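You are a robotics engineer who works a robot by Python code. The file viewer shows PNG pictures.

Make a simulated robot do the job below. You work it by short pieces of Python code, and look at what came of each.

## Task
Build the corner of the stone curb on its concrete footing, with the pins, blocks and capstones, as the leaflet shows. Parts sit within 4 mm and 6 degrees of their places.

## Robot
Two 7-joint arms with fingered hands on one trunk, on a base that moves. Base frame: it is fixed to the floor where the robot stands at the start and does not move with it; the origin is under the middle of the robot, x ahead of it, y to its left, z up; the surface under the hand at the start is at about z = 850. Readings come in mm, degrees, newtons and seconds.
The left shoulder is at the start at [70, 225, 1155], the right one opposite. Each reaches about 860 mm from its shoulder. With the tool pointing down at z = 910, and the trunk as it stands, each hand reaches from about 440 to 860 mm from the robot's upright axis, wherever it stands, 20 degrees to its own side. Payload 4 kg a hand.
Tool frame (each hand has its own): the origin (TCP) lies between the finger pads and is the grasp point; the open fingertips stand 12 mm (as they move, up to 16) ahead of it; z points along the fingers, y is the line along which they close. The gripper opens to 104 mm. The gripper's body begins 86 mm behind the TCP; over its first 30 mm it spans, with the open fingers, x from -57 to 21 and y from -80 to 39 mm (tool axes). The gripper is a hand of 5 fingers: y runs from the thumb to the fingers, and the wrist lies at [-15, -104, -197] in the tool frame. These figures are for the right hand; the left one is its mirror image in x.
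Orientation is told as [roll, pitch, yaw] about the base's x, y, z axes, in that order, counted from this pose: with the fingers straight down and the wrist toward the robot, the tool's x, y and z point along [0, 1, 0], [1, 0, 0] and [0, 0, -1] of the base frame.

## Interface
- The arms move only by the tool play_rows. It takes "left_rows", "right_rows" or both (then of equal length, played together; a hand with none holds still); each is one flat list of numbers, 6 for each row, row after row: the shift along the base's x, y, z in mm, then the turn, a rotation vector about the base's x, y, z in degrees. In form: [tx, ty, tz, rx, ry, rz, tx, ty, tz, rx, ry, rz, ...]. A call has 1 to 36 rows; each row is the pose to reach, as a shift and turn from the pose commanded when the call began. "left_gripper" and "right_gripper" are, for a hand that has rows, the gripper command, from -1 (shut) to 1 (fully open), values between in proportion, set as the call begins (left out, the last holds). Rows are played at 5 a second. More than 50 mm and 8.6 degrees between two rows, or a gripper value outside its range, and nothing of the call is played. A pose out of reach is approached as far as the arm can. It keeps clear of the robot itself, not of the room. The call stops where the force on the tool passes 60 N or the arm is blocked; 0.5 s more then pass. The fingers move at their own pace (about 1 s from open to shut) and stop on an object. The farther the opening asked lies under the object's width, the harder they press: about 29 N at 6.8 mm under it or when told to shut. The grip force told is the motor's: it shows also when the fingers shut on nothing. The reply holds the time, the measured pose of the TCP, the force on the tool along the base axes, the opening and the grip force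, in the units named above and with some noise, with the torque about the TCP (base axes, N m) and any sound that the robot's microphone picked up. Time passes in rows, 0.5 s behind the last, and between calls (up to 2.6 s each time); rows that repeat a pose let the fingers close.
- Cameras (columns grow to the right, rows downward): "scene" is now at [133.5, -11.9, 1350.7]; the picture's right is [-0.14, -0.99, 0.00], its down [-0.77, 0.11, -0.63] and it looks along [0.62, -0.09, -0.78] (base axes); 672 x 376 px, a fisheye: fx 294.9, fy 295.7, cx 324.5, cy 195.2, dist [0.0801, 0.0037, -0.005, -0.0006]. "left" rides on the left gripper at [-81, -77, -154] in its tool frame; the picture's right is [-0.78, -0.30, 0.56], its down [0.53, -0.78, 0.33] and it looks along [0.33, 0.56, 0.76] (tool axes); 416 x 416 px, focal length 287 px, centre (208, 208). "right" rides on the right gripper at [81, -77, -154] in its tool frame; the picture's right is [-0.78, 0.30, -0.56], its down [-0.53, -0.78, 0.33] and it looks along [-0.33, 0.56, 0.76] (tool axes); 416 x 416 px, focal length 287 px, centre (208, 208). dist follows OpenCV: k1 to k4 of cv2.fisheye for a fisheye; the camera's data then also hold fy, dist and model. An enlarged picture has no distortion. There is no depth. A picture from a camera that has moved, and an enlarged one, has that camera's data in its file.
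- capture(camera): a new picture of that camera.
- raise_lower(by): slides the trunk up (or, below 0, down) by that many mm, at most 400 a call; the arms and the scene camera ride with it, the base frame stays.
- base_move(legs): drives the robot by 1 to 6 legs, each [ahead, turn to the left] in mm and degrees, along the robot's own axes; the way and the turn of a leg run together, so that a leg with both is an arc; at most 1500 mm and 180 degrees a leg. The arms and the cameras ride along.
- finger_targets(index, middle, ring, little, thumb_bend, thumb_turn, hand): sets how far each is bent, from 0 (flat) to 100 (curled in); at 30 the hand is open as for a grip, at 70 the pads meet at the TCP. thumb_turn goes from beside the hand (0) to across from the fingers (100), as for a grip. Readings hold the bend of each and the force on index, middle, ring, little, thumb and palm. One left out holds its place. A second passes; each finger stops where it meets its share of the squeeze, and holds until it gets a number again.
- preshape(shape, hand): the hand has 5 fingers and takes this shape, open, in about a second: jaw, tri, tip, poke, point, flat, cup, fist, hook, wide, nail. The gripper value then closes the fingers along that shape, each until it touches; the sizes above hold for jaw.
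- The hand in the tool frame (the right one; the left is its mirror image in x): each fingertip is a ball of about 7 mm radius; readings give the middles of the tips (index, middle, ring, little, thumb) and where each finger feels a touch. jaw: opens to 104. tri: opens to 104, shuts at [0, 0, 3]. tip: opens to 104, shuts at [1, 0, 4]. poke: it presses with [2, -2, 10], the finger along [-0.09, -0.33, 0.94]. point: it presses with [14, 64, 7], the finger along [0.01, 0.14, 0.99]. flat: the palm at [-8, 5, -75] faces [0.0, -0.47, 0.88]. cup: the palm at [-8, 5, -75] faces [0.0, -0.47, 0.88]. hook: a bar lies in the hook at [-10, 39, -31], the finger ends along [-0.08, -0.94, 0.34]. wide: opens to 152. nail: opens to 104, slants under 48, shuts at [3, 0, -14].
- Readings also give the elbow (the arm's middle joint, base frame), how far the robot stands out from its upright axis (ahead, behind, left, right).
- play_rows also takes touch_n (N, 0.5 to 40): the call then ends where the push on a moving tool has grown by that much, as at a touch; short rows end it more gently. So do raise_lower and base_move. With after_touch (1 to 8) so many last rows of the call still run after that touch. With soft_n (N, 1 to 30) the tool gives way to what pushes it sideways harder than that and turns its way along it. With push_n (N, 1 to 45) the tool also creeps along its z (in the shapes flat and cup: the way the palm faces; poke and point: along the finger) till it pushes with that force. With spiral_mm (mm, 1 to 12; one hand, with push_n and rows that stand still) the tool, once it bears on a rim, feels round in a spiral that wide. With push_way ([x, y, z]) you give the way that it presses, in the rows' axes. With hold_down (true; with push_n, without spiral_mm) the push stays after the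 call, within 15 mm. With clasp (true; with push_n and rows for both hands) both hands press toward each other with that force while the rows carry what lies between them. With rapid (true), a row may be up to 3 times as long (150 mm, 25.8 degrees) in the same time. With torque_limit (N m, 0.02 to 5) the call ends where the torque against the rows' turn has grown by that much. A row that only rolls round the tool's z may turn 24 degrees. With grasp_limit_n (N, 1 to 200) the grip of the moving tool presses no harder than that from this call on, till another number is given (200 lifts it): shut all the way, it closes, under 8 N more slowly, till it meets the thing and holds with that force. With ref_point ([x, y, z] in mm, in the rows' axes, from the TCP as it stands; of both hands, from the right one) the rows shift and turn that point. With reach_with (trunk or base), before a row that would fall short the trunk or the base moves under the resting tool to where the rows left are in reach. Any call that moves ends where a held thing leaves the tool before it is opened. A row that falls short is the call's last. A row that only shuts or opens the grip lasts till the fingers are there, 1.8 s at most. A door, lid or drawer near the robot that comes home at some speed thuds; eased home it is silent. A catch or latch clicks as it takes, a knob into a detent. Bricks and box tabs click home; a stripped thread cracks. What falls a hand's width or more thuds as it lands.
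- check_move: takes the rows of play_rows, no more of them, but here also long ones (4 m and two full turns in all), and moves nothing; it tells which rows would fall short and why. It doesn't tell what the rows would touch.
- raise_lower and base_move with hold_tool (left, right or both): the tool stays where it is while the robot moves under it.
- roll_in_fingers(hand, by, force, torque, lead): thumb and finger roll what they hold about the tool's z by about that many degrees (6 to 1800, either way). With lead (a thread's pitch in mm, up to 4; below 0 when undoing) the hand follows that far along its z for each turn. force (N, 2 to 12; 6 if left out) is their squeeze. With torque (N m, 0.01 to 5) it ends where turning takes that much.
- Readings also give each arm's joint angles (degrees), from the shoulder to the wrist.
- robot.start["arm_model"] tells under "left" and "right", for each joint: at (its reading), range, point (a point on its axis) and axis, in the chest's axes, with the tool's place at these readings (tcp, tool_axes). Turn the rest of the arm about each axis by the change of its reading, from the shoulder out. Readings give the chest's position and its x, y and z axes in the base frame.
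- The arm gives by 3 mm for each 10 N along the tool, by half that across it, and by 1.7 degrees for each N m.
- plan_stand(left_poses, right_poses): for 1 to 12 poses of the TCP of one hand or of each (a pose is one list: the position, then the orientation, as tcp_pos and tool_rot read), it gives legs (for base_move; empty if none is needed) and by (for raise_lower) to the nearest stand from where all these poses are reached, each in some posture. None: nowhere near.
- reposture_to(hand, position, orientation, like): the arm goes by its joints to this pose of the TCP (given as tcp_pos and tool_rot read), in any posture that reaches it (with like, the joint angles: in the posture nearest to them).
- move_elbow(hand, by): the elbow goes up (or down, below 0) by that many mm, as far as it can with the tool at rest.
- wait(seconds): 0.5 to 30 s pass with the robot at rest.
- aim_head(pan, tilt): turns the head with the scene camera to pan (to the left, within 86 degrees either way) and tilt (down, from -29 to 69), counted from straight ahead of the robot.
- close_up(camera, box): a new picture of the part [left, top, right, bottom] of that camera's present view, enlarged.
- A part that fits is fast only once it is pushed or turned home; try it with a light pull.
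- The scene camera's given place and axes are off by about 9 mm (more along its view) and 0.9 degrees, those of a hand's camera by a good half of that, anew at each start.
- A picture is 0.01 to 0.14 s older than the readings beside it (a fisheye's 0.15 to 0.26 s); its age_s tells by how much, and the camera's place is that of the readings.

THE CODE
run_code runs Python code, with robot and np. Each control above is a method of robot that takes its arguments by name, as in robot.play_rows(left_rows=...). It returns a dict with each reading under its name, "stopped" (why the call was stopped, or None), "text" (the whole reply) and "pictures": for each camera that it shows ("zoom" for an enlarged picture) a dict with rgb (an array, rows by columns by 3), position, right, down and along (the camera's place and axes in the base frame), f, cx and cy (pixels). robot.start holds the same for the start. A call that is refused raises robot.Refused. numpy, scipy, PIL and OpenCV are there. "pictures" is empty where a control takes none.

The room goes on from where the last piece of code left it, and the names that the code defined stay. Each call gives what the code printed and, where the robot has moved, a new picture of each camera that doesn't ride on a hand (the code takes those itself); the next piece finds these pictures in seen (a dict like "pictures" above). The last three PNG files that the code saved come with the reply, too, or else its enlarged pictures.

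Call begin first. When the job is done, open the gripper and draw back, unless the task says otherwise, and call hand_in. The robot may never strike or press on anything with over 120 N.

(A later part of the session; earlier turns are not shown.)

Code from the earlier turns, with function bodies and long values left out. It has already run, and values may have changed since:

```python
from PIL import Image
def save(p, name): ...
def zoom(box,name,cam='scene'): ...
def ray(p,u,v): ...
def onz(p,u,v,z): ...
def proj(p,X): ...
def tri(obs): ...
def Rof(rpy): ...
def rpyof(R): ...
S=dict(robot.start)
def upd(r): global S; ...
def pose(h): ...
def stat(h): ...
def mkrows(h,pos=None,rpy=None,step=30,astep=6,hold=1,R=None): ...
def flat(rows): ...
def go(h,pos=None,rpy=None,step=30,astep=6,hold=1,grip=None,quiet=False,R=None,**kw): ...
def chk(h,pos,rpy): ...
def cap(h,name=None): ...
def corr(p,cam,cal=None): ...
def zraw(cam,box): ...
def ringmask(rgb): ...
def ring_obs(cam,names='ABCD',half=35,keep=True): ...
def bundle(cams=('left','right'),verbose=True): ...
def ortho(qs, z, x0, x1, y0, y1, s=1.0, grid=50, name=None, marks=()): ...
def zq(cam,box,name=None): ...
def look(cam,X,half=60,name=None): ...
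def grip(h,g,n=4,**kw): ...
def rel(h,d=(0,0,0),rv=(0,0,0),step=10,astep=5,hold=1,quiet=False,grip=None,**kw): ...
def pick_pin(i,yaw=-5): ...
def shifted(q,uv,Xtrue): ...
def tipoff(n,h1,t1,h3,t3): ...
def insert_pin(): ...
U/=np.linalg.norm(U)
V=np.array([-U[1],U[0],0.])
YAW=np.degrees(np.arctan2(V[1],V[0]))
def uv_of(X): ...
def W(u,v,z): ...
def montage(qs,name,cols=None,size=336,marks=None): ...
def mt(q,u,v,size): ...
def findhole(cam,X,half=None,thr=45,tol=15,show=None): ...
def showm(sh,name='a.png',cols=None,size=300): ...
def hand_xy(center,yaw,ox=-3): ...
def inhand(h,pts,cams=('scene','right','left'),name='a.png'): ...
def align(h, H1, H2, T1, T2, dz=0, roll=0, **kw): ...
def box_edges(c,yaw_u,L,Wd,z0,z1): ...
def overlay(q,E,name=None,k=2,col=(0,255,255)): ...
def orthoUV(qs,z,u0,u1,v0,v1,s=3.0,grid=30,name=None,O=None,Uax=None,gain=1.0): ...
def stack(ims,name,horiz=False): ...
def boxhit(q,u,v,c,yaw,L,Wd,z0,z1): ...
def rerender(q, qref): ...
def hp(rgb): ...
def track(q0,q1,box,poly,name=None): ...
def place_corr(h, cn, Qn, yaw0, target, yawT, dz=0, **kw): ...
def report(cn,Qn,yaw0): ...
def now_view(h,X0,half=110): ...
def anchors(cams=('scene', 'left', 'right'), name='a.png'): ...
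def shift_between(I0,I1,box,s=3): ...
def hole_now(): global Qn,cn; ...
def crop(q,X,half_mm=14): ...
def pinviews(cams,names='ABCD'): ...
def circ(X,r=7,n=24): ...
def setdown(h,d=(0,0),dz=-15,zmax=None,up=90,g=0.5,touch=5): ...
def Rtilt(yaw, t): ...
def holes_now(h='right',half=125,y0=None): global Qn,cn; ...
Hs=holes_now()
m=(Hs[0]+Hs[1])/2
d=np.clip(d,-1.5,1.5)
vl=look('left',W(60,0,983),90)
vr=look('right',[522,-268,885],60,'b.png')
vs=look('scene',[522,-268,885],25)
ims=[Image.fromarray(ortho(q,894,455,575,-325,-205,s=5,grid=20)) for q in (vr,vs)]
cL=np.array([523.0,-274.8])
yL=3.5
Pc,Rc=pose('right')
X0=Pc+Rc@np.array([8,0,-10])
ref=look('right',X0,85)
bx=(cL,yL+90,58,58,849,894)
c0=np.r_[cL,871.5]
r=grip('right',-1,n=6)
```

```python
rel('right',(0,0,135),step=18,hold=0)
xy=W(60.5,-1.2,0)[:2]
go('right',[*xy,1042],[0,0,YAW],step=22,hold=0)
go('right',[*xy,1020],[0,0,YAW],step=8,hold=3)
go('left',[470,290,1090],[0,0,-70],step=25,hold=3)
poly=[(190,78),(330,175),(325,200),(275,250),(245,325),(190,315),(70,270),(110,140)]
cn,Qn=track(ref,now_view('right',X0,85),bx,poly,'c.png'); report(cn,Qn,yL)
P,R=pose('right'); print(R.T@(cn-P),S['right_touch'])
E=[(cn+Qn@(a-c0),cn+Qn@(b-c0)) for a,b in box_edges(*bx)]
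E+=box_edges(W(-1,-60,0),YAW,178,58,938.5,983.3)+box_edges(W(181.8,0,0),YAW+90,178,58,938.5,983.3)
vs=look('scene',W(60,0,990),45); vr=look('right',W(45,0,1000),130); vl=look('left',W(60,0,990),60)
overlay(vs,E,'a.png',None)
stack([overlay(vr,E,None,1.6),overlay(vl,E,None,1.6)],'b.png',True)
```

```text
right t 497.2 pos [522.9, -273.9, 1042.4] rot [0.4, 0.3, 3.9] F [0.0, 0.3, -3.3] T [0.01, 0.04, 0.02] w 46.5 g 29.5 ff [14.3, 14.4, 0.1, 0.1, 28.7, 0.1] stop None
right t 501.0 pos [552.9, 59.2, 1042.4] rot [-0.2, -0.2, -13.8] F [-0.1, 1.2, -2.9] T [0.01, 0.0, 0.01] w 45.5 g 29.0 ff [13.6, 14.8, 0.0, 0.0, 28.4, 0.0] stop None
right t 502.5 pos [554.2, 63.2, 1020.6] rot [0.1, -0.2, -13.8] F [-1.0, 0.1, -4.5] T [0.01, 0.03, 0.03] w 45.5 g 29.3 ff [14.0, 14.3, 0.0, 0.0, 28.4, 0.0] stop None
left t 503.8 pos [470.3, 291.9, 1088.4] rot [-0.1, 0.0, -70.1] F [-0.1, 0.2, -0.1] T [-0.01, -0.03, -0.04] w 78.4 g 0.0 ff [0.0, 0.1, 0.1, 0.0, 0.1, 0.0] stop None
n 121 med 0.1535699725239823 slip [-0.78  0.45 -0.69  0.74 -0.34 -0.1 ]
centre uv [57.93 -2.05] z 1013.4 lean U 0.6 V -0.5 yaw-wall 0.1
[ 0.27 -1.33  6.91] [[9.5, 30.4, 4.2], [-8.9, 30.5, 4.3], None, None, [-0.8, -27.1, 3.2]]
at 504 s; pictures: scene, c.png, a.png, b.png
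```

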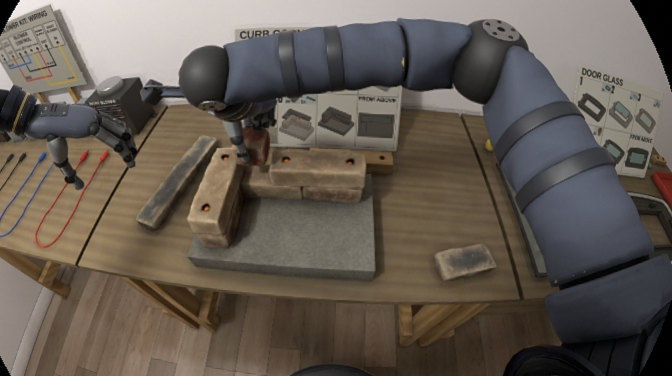

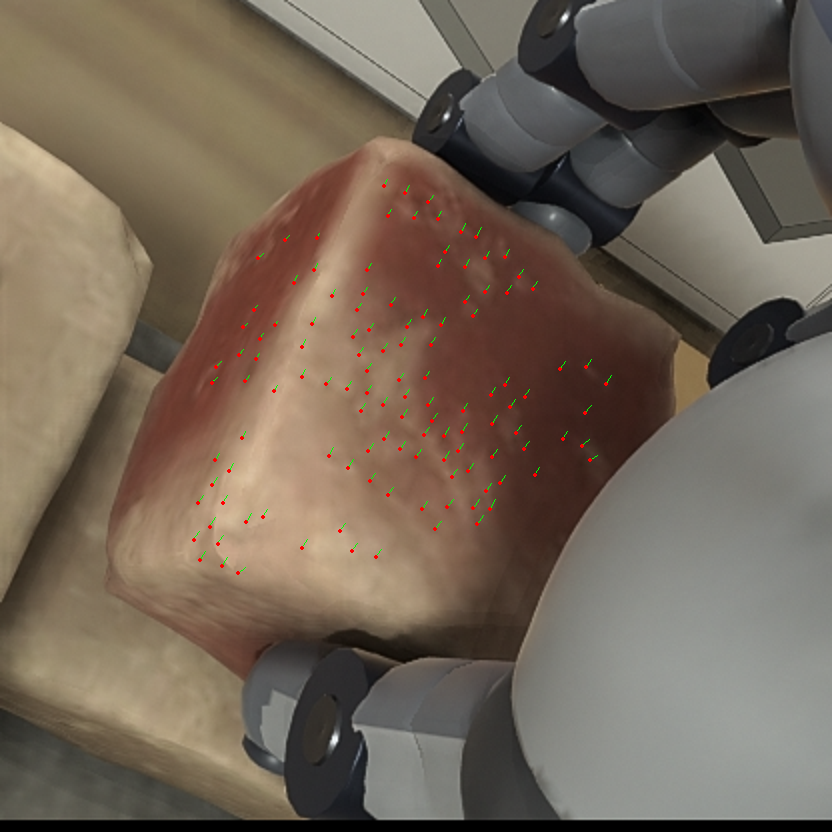

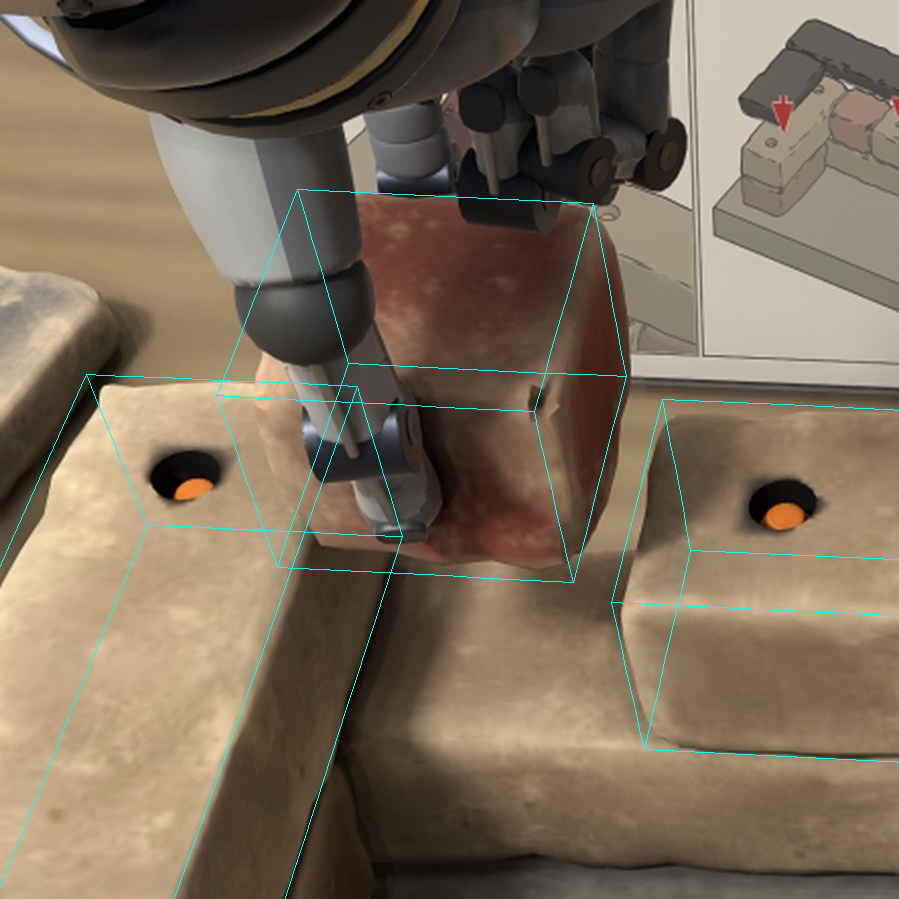

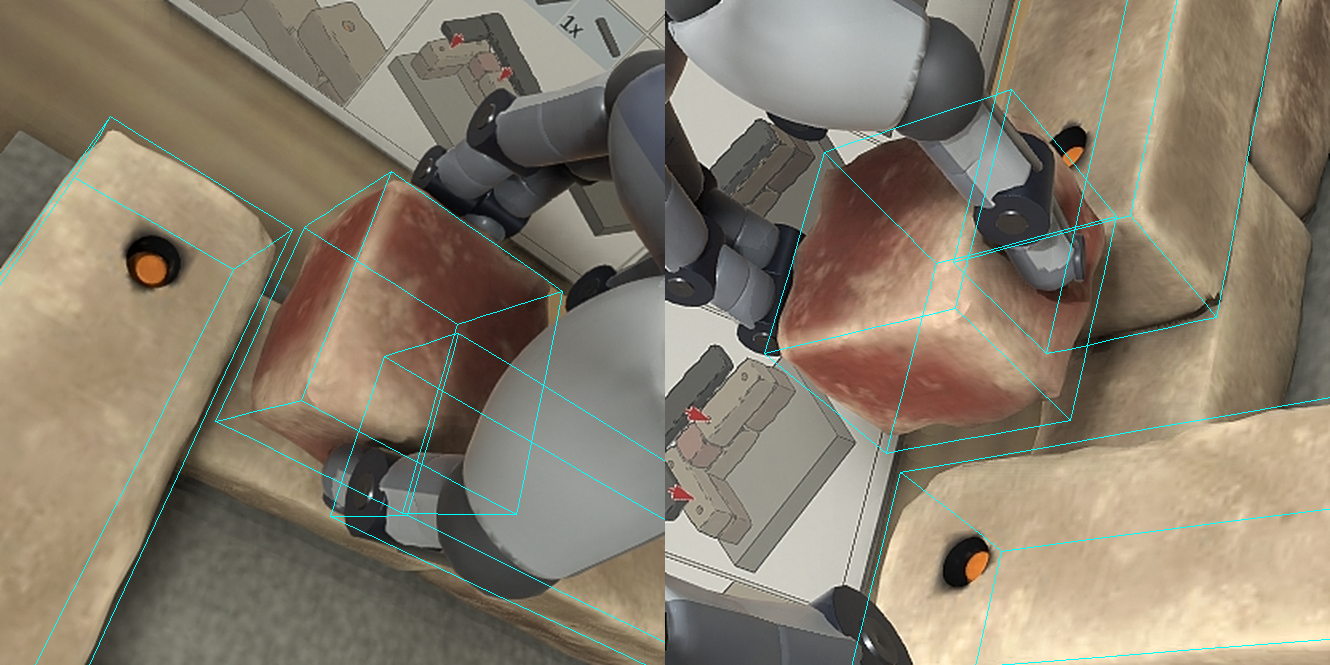

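```python
d=0.8*U+0.3*V
rel('right',(d[0],d[1],-3),rv=-0.5*V,hold=1)
r=rel('right',(0,0,-16),step=1.5,hold=1,touch_n=3)
if not r['stopped']: r=rel('right',(0,0,-26),step=3,hold=3,touch_n=3)
cn,Qn=track(ref,now_view('right',X0,85),bx,poly); report(cn,Qn,yL)
zt=cn[2]+22.5
vs=look('scene',W(60,0,zt),45); vr=look('right',W(45,0,zt),130); vl=look('left',W(60,0,zt),60)
stack([orthoUV(q,zt,10,110,-50,50,s=4.2) for q in (vs,vr,vl)],'a.png',True)
```

```text
right t 504.6 pos [553.5, 61.7, 1016.5] rot [-0.4, -0.1, -13.8] F [0.1, 0.2, -4.0] T [0.03, 0.0, 0.0] w 45.4 g 29.4 ff [13.8, 14.9, 0.1, 0.0, 28.6, 0.0] stop None
right t 507.2 pos [553.7, 61.3, 1000.7] rot [-0.4, -0.1, -13.8] F [-0.4, -0.1, -2.7] T [0.03, -0.01, -0.02] w 45.4 g 28.7 ff [13.7, 15.0, 0.1, 0.1, 28.6, 0.0] stop None
right t 509.8 pos [555.4, 60.0, 974.2] rot [-0.4, -0.1, -13.8] F [0.0, 0.1, -3.5] T [0.03, -0.04, 0.01] w 45.6 g 28.7 ff [14.3, 14.4, 0.1, 0.0, 28.9, 0.0] stop None
n 91 med 0.11186503770400691 slip [-0.8   0.37 -0.75  0.72 -0.39 -0.73]
centre uv [59.35 -1.54] z 966.7 lean U 0.2 V -0.5 yaw-wall -0.6
at 510 s; pictures: scene, a.png
```

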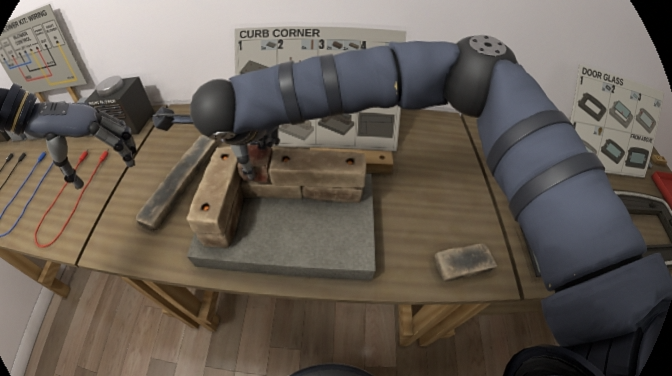

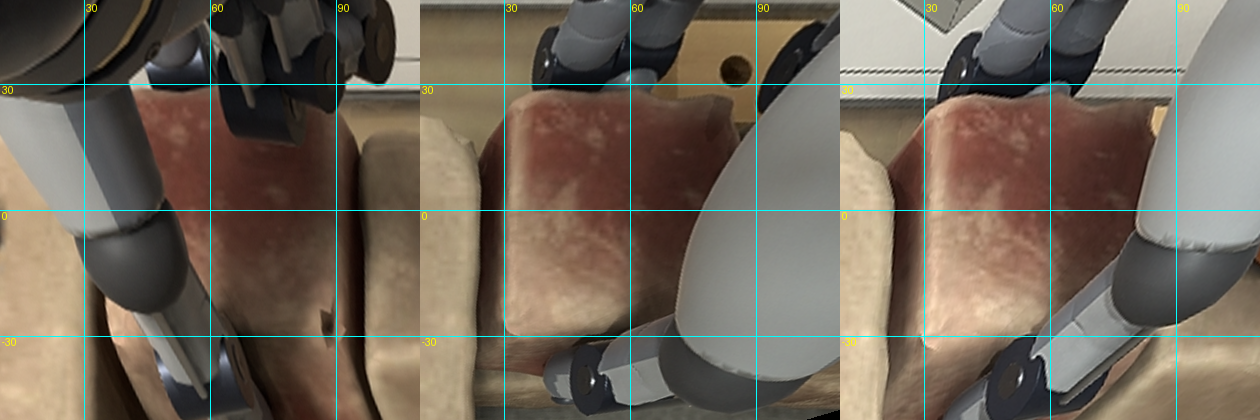

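```python
upd(robot.wait(seconds=0.5)); stat('right')
assert S['right_grasp_force']>20 and 968<S['right_tcp_pos'][2]<978
setdown('right',0.9*V,dz=-12,zmax=971,up=85,g=0.45,touch=3)
go('right',[470,-260,1070],[0,0,50],step=30,hold=3)
vs=look('scene',W(120,-50,945),95); orthoUV(vs,983.3,-60,300,-170,60,s=3,name='a.png');
vl=look('left',W(60,0,983),60); vr=look('right',W(60,0,983),50)
stack([orthoUV(q,983.3,10,110,-50,50,s=4.2) for q in (vl,vr)],'b.png',True)
```

```text
right t 510.3 pos [555.4, 60.0, 974.3] rot [-0.4, -0.1, -13.8] F [-1.2, -0.1, -3.5] T [-0.02, -0.03, -0.01] w 45.6 g 29.3 ff [14.3, 14.3, 0.0, 0.0, 28.7, 0.0] stop None
right t 512.4 pos [555.2, 59.7, 968.6] rot [-0.4, 0.0, -13.6] F [0.0, -0.2, -1.8] T [0.04, 0.02, 0.02] w 45.3 g 28.5 ff [13.7, 14.6, 0.0, 0.0, 28.8, 0.1] stop stopped in row 8 (right hand): the force on the tool changed by as much as was asked; the commanded pose now lies on the row's line, as far along as the tool got
right t 513.5 pos [555.4, 59.3, 968.3] rot [-0.2, 0.0, -13.8] F [0.5, -0.5, 2.4] T [0.03, 0.08, 0.01] w 45.2 g 29.1 ff [14.3, 14.5, 0.0, 0.1, 28.9, 0.0] stop None
[-0.12, 0.02, 1.38]
right t 516.6 pos [555.6, 59.4, 968.4] rot [-0.4, -0.1, -13.8] F [-0.9, 0.2, -0.2] T [-0.03, 0.01, -0.02] w 76.5 g 0.1 ff [0.0, 0.0, 0.0, 0.0, 0.0, 0.0] stop None
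right t 518.9 pos [554.9, 59.2, 1050.6] rot [-0.4, -0.1, -13.8] F [0.2, -0.4, 1.1] T [-0.01, 0.04, 0.01] w 76.5 g 0.0 ff [0.1, 0.1, 0.0, 0.1, 0.1, 0.0] stop None
right t 522.0 pos [470.1, -259.0, 1071.0] rot [-0.3, 0.2, 49.9] F [-0.6, 0.7, -0.3] T [0.01, 0.01, 0.02] w 76.5 g 0.0 ff [0.0, 0.1, 0.0, 0.1, 0.1, 0.0] stop None
at 522 s; pictures: scene, a.png, b.png
```

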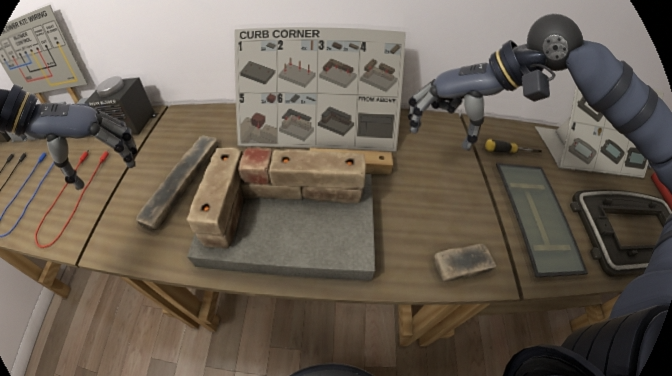

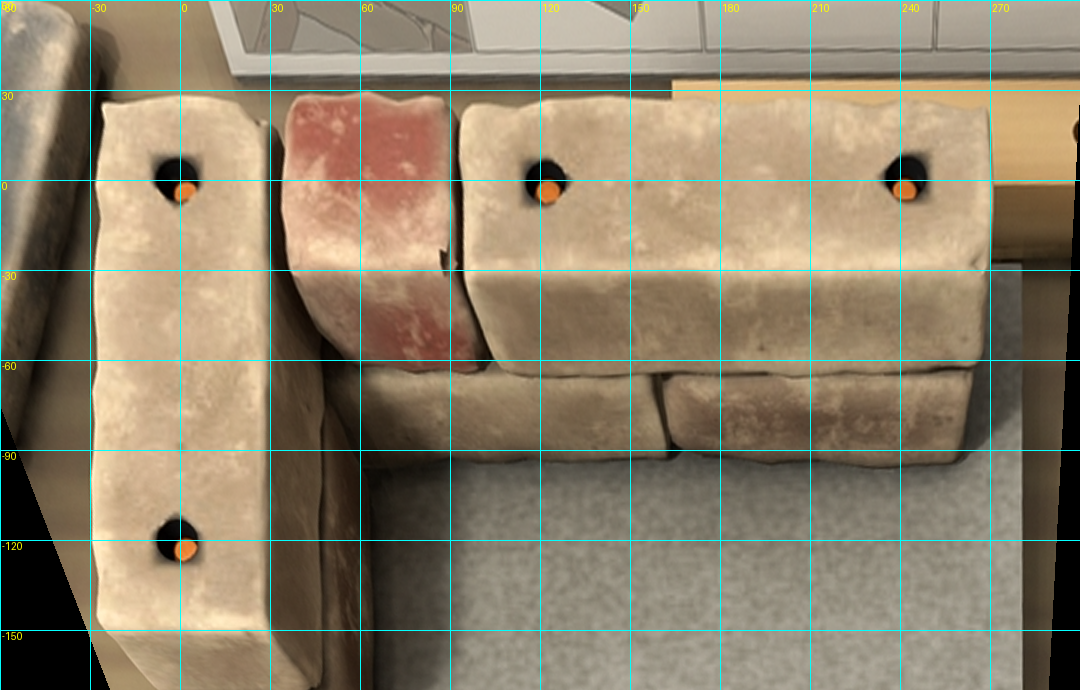

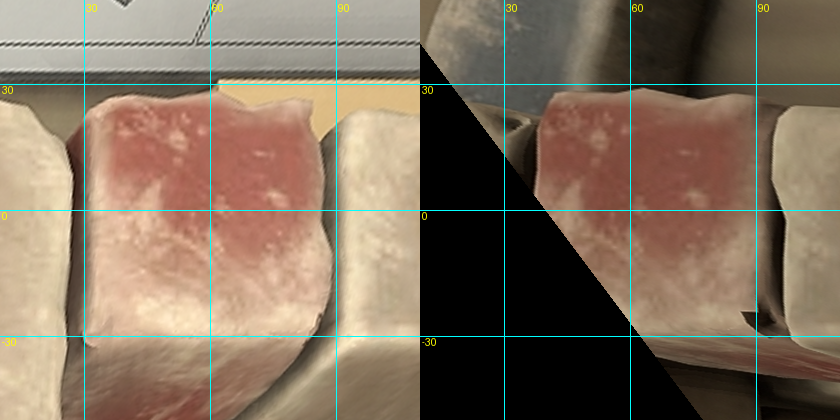

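```python
upd(robot.preshape(shape='jaw',hand='right'))
go('left',[520,330,1090],[0,0,-25],step=25,hold=3)
va=corr(cap('left','b.png'),'left')
vA=[look('left',np.array(X),75) for X in ([700,220,872],[600,268,872],[530,300,872])]
vs=look('scene',[620,257,870],62)
cC=np.array([622,257.]); ang=-25
Ua=np.array([np.cos(np.radians(ang)),np.sin(np.radians(ang)),0])
stack([orthoUV(q,z,-180,180,-55,55,s=3,O=cC,Uax=Ua) for z in (874,) for q in (vA,vs)],'a.png')
```

```text
left t 525.3 pos [517.9, 330.0, 1090.8] rot [-0.2, 0.0, -25.0] F [0.1, 0.3, 0.2] T [0.0, 0.02, -0.02] w 78.4 g 0.0 ff [0.1, 0.1, 0.0, 0.0, 0.0, 0.0] stop None
at 528 s; pictures: scene, b.png, a.png
```

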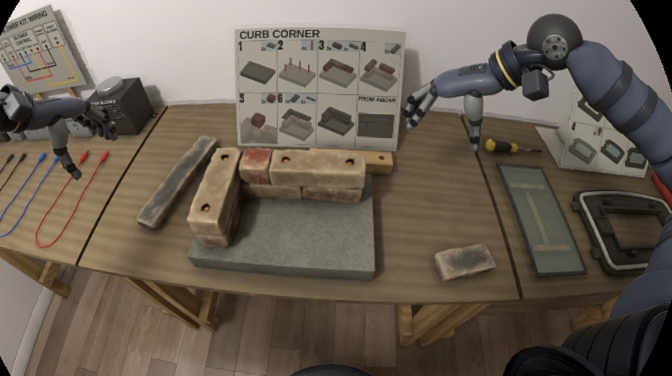

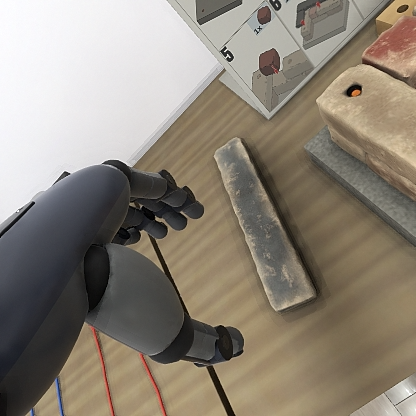

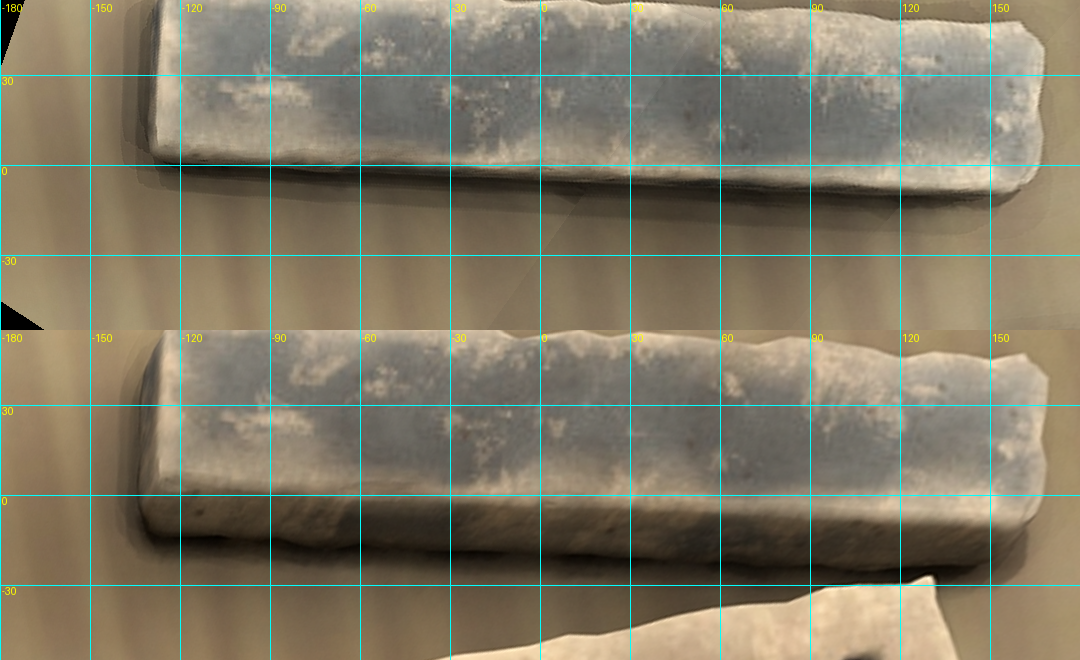

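```python
cC=np.array([650.2,272.5]); ang=-27.4
Ua=np.array([np.cos(np.radians(ang)),np.sin(np.radians(ang)),0])
print(chk('left',[560,400,1100],[0,0,-75]).split('\n')[0])
go('left',[560,400,1100],[0,0,-75],step=25,hold=3)
cap('left','b.png')
vB=[look('left',np.r_[cC,872]+k*Ua,75) for k in (100,0,-100)]
stack([orthoUV(q,875,-165,165,-45,45,s=3.6,O=cC,Uax=Ua) for q in (vA,vs,vB)],'a.png')
print(uv_of(cC))
```

```text
every row is in reach
left t 532.3 pos [561.4, 399.8, 1100.9] rot [0.2, -0.5, -75.2] F [0.5, -0.6, -0.1] T [0.01, -0.04, 0.02] w 78.4 g 0.0 ff [0.0, 0.0, 0.0, 0.0, 0.1, 0.0] stop None
[-168.11   42.26]
at 534 s; pictures: scene, b.png, a.png
```

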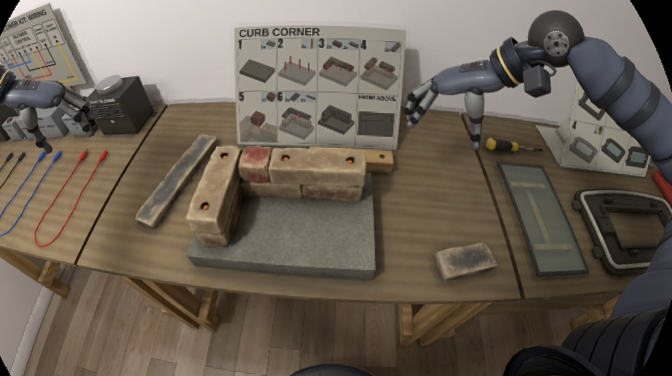

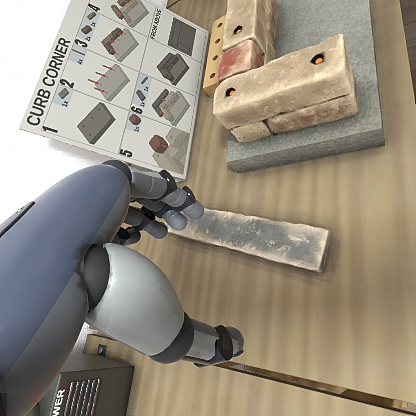

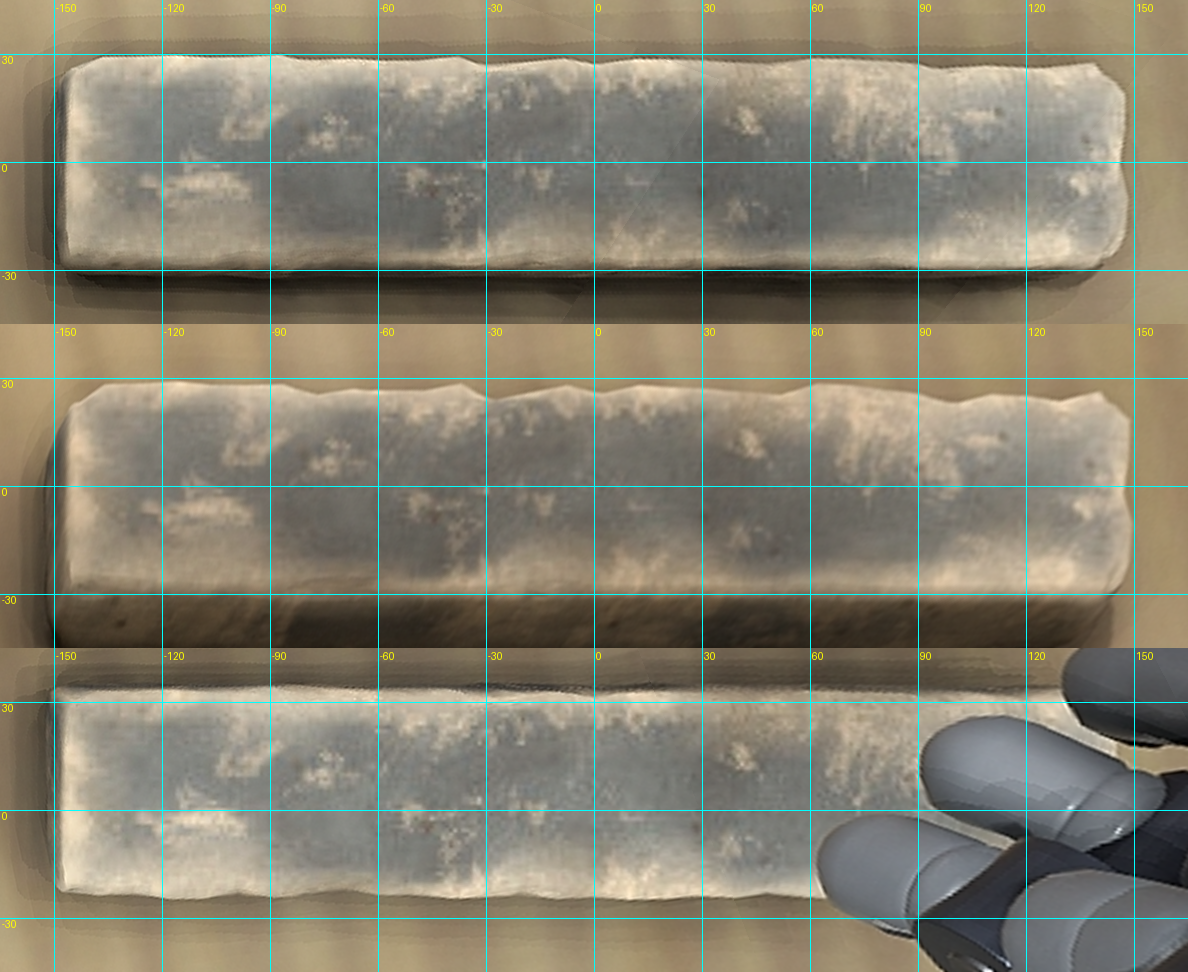

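```python
Va=np.array([-Ua[1],Ua[0],0])
cL=cC+(0.5*Ua+1.0*Va)[:2]; yL=62.5
print(cL,chk('left',[*cL,1000],[0,0,yL]).split('\n')[0],chk('left',[*cL,867],[0,0,yL]).split('\n')[0])
upd(robot.preshape(shape='tri',hand='left'))
go('left',[600,320,1080],[0,0,0],step=25,hold=0,grip=0.5)
go('left',[*cL,1030],[0,0,yL],step=20,hold=0)
go('left',[*cL,930],[0,0,yL],step=15,hold=1)
r=go('left',[*cL,895],[0,0,yL],step=6,hold=2,touch_n=3)
cap('left','a.png'); look('right',W(-90,30,980),70,'b.png');
```

```text
[651.1  273.16] every row is in reach every row is in reach
left t 540.7 pos [599.1, 319.9, 1079.4] rot [0.1, 0.4, 0.0] F [0.0, 0.1, 0.7] T [0.02, 0.01, 0.04] w 80.3 g 0.2 ff [0.0, 0.0, 0.0, 0.0, 0.1, 0.1] stop None
left t 543.6 pos [650.8, 272.7, 1029.7] rot [0.0, 0.2, 62.6] F [0.3, 0.3, -0.3] T [0.0, -0.03, -0.01] w 80.3 g 0.0 ff [0.0, 0.0, 0.0, 0.0, 0.0, 0.0] stop None
left t 545.5 pos [652.5, 273.5, 928.7] rot [-0.1, 0.1, 62.5] F [-0.5, 0.0, 0.0] T [-0.03, -0.01, 0.05] w 80.3 g 0.1 ff [0.0, 0.1, 0.1, 0.0, 0.0, 0.1] stop None
left t 547.5 pos [649.4, 272.7, 896.9] rot [0.1, -0.2, 62.5] F [0.5, 0.4, 0.3] T [0.0, -0.05, 0.02] w 80.3 g 0.0 ff [0.0, 0.1, 0.1, 0.0, 0.0, 0.0] stop None
at 549 s; pictures: scene, a.png, b.png
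```

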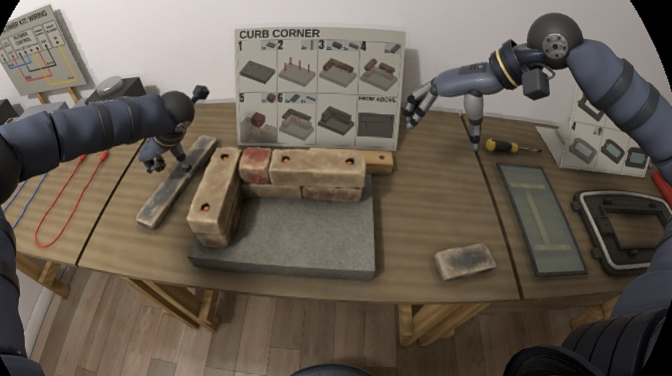

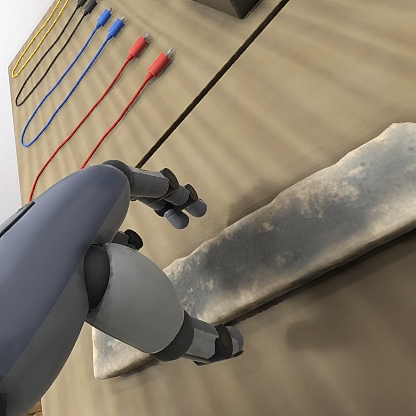

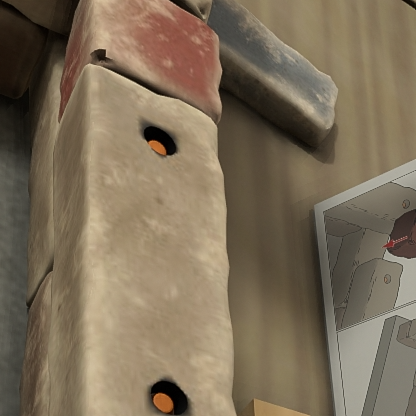

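```python
r=go('left',[*cL,866.5],[0,0,yL],step=3,hold=2,touch_n=3)
Pc,Rc=pose('left'); print('offset in tool',Rc.T@(np.r_[cL,861]-Pc))
def full(h): return zq(h,[0,0,416,416])
X0=Pc+Rc@np.array([-55,0,-5])
ref=look('left',X0,150)
bx=(cL,yL+90,298,58,849,873.5); c0=np.r_[cL,861.25]
overlay(ref,box_edges(*bx),'b.png',2)
r=grip('left',-1,n=6); stat('left'); print(S['left_fingertips'],S['left_touch'])
rel('left',(0,0,25),step=4,hold=4)
print(S['left_mean force'],S['left_wrist_torque'],S['left_fingertips'],S['left_touch'])
save(now_view('left',X0,150),'a.png')
```

```text
left t 553.4 pos [651.7, 273.9, 863.8] rot [0.1, -0.2, 62.5] F [0.3, -0.3, 0.6] T [-0.01, 0.0, 0.02] w 80.3 g 0.0 ff [0.0, 0.1, 0.1, 0.0, 0.0, 0.0] stop None
offset in tool [ 0.18 -0.94  2.8 ]
left t 557.1 pos [651.8, 274.2, 863.8] rot [0.1, -0.2, 62.6] F [-0.4, 1.8, -0.3] T [-0.08, 0.01, 0.02] w 46.6 g 29.3 ff [14.8, 14.3, 0.0, 0.1, 28.2, 0.0] stop None
[[-9.0, 32.9, 3.6], [7.7, 32.8, 4.1], [25.0, -5.8, -64.4], [36.9, -6.3, -69.1], [-0.2, -34.1, 3.3]] [[-9.5, 29.3, 4.6], [7.4, 29.4, 4.0], None, None, [0.3, -29.4, 4.1]]
left t 560.3 pos [652.7, 273.0, 890.8] rot [-0.1, -0.2, 62.5] F [0.8, 0.3, -8.6] T [0.03, 0.0, -0.01] w 44.6 g 29.4 ff [14.2, 13.9, 0.0, 0.0, 28.1, 0.1] stop None
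[-0.17, -0.14, -9.01] [0.03, 0.0, -0.01] [[-9.0, 32.9, 3.6], [7.7, 32.8, 4.1], [24.9, -5.2, -66.4], [36.5, -5.6, -70.9], [-0.2, -34.1, 3.3]] [[-8.8, 29.2, 3.8], [10.1, 29.0, 4.2], None, None, [0.4, -30.3, 3.0]]
at 561 s; pictures: scene, b.png, a.png
```

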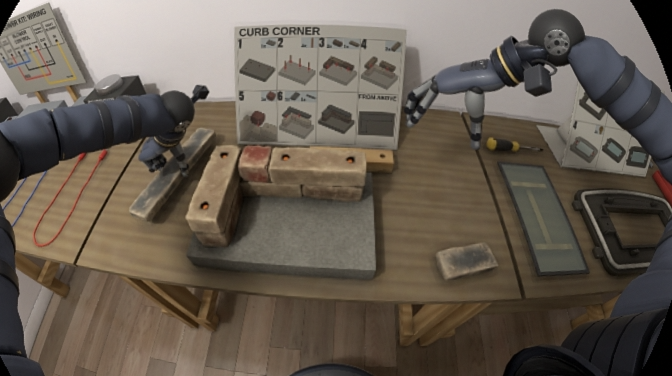

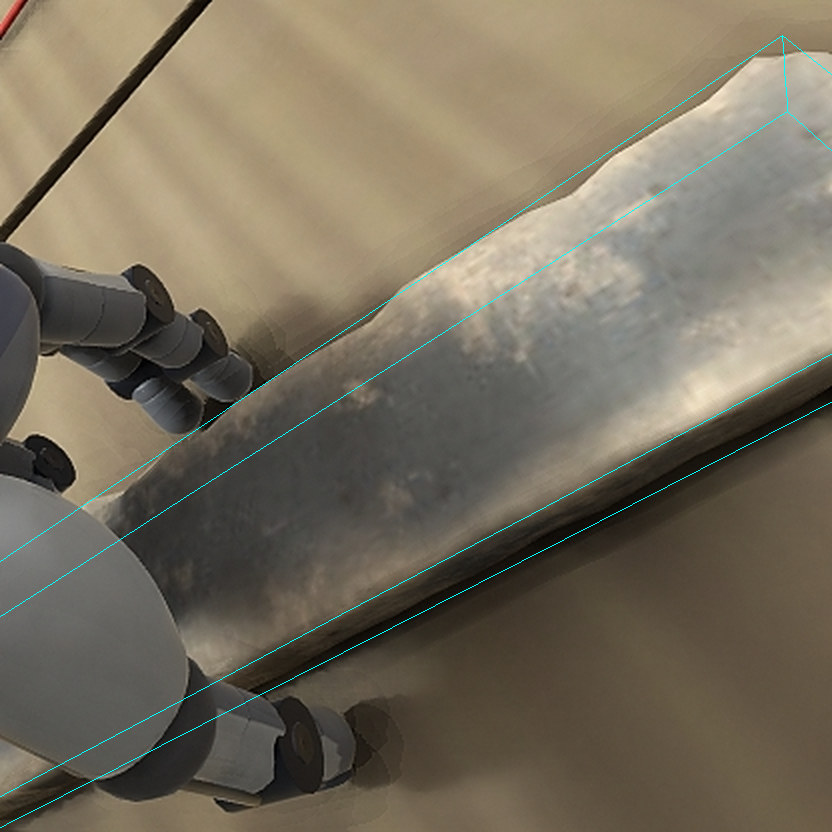

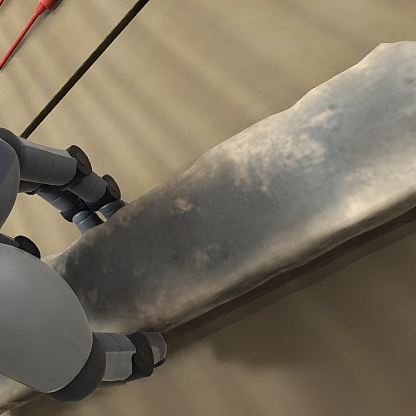

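```python
go('right',[440,-340,1110],[0,0,55],step=25,hold=0)
rel('left',(0,0,145),step=14,hold=0)
go('left',[540,190,1036],[0,0,yL-15],step=15,astep=3,hold=0)
xy=W(120,0,0)[:2]
print(chk('left',[*xy,1036],[0,0,YAW]).split('\n')[0])
go('left',[*xy,1036],[0,0,YAW],step=15,astep=3,hold=1)
go('left',[*xy,1014],[0,0,YAW],step=6,hold=4)
poly=[(65,258),(200,152),(375,38),(410,35),(410,185),(125,335),(100,330),(90,290)]
cn,Qn=track(ref,now_view('left',X0,150),bx,poly,'c.png'); report(cn,Qn,yL)
zt=cn[2]+12.25
vs=look('scene',W(120,0,zt),90); vl=look('left',W(200,0,zt),160); vr=look('right',W(180,0,zt),100)
stack([orthoUV(q,zt,-45,285,-50,45,s=3.4) for q in (vs,vl,vr)],'a.png')
```

```text
right t 564.0 pos [438.6, -340.3, 1109.0] rot [0.2, -0.3, 55.1] F [-0.3, -0.2, 0.6] T [0.02, -0.04, 0.02] w 98.1 g 0.0 ff [0.0, 0.1, 0.1, 0.0, 0.0, 0.0] stop None
left t 566.7 pos [650.6, 273.0, 1035.7] rot [-0.1, -0.2, 62.5] F [0.2, 0.5, -9.7] T [0.01, 0.04, -0.03] w 44.8 g 29.0 ff [14.5, 13.4, 0.1, 0.1, 27.9, 0.1] stop None
left t 569.3 pos [540.7, 190.1, 1035.4] rot [-0.1, 0.2, 47.7] F [0.8, 0.2, -8.7] T [0.01, 0.03, 0.02] w 44.8 g 29.1 ff [14.2, 13.7, 0.1, 0.1, 27.8, 0.0] stop None
every row is in reach
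left t 574.3 pos [540.1, 1.0, 1035.9] rot [0.0, 0.1, -14.0] F [0.2, 0.6, -9.3] T [0.06, 0.01, -0.01] w 44.2 g 29.1 ff [14.2, 13.0, 0.0, 0.0, 27.2, 0.0] stop None
left t 576.1 pos [541.1, 5.6, 1014.3] rot [0.0, 0.1, -13.9] F [0.3, 0.2, -9.3] T [0.01, -0.07, -0.02] w 44.3 g 29.1 ff [14.1, 13.0, 0.1, 0.0, 27.1, 0.0] stop None
n 96 med 0.10768620156548536 slip [-1.11  0.6  -0.39  2.56 -0.72 -0.91]
centre uv [117.17  -0.66] z 1009.9 lean U 2.6 V 0.1 yaw-wall -0.8
at 579 s; pictures: scene, c.png, a.png
```

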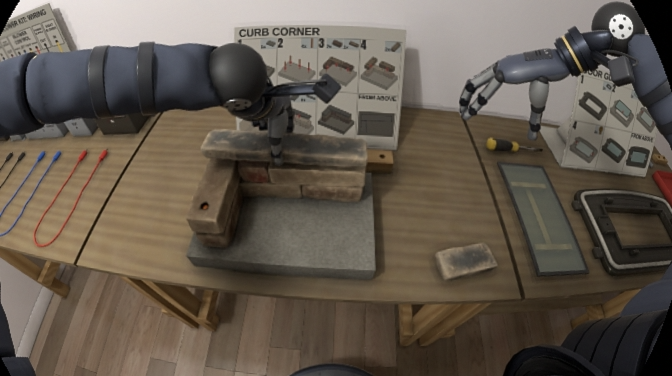

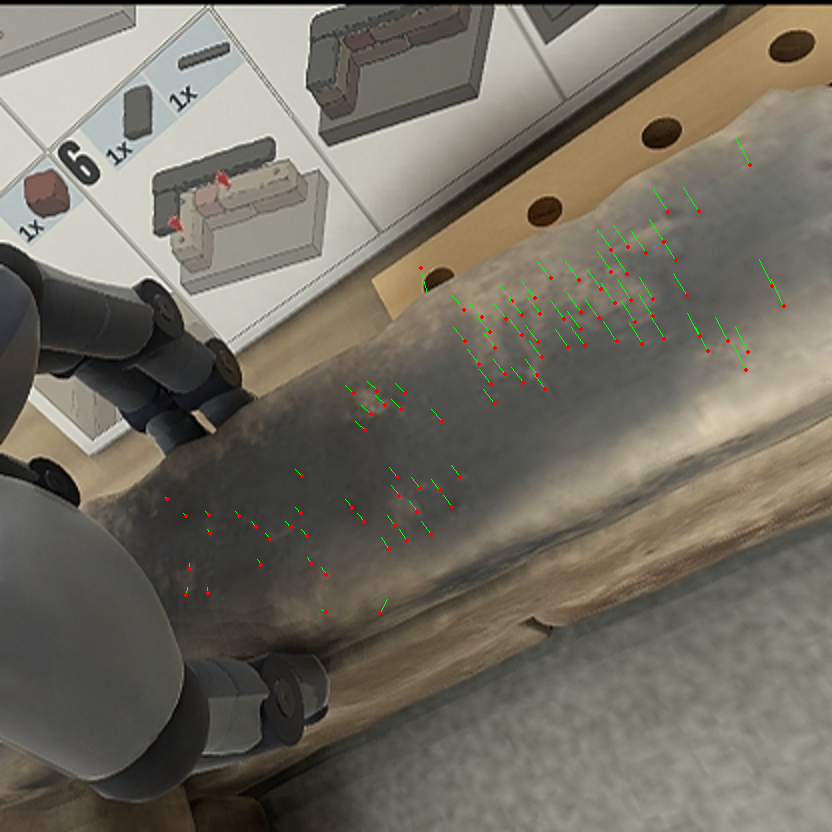

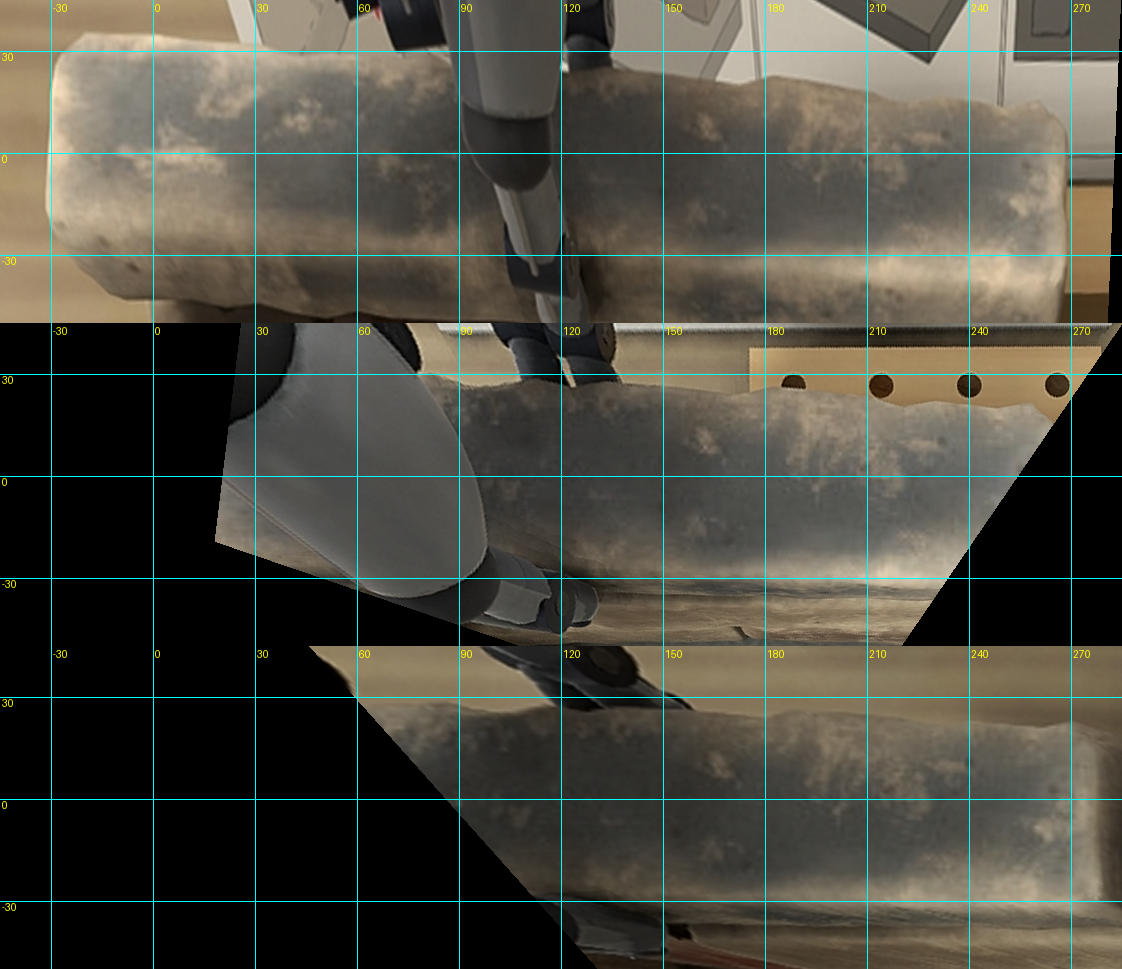

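```python
place_corr('left',cn,Qn,yL,W(119.5,0,0),YAW,dz=-6)
cn,Qn=track(ref,now_view('left',X0,150),bx,poly); report(cn,Qn,yL)
zt=cn[2]+12.25
vs=look('scene',W(120,0,zt),90); vl=look('left',W(200,0,zt),160); vr=look('right',W(180,0,zt),100)
stack([orthoUV(q,zt,-45,285,-50,45,s=3.4) for q in (vs,vl,vr)],'a.png')
```

```text
shift [ 0.12 -2.21 -6.01] turn [-2.6   0.52  0.84]
left t 581.7 pos [540.9, 3.3, 1009.4] rot [-2.4, 0.0, -12.9] F [0.1, -0.3, -8.6] T [0.08, 0.02, -0.04] w 43.9 g 29.2 ff [14.4, 13.0, 0.0, 0.0, 27.4, 0.0] stop None
n 98 med 0.07462241694339866 slip [-1.34 -0.01 -0.58  2.33 -0.53  0.14]
centre uv [120.57  -1.97] z 1003.9 lean U -0.1 V 0.3 yaw-wall 1.1
at 584 s; pictures: scene, a.png
```

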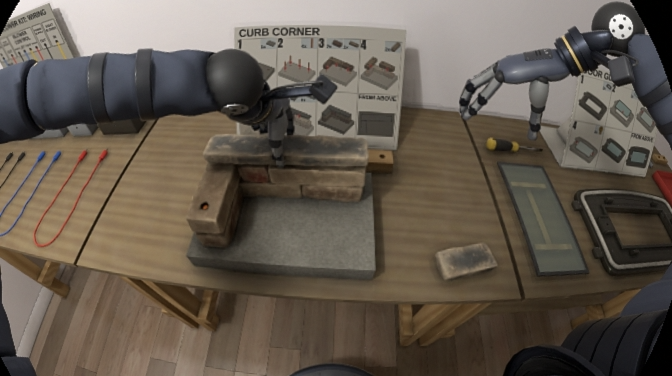

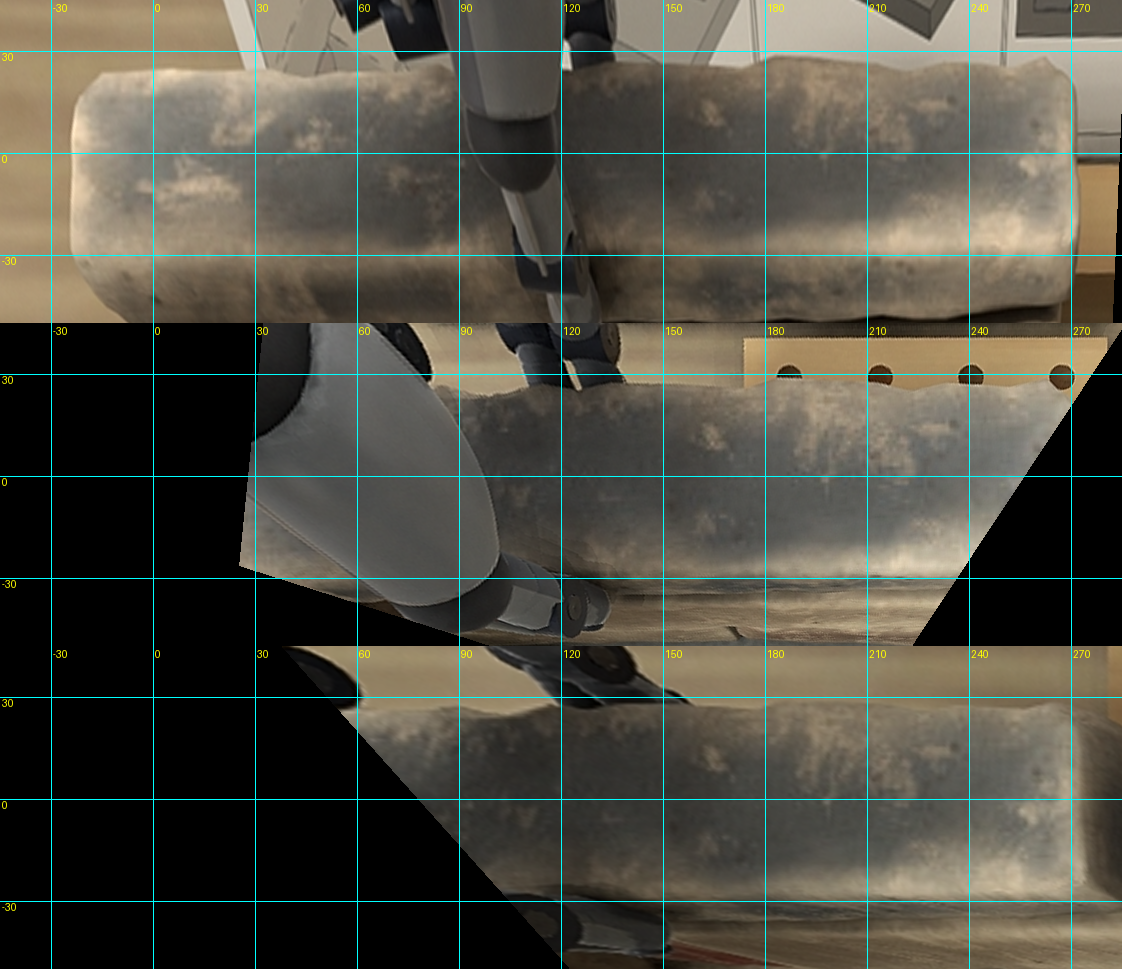

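```python
d=-2.0*U+2.0*V
rel('left',(d[0],d[1],-4),rv=(0,0,-0.9),step=2,astep=0.4,hold=5)
cn,Qn=track(ref,now_view('left',X0,150),bx,poly); report(cn,Qn,yL)
zt=cn[2]+12.25
vs=look('scene',W(120,0,zt),90); vl=look('left',W(200,0,zt),160); vr=look('right',W(180,0,zt),100)
stack([orthoUV(q,zt,-45,285,-50,45,s=3.4) for q in (vs,vl,vr)],'a.png')
```

```text
left t 587.7 pos [543.6, 3.6, 1004.3] rot [-2.7, -0.4, -13.7] F [0.1, -0.6, -8.4] T [0.02, -0.04, -0.01] w 43.9 g 28.6 ff [14.1, 13.2, 0.0, 0.1, 27.1, 0.0] stop None
n 99 med 0.08802800105037534 slip [-1.28  0.22 -0.62  2.59 -0.57 -0.22]
centre uv [117.67  -0.74] z 999.7 lean U -0.3 V 0.1 yaw-wall -0.1
at 590 s; pictures: scene, a.png
```

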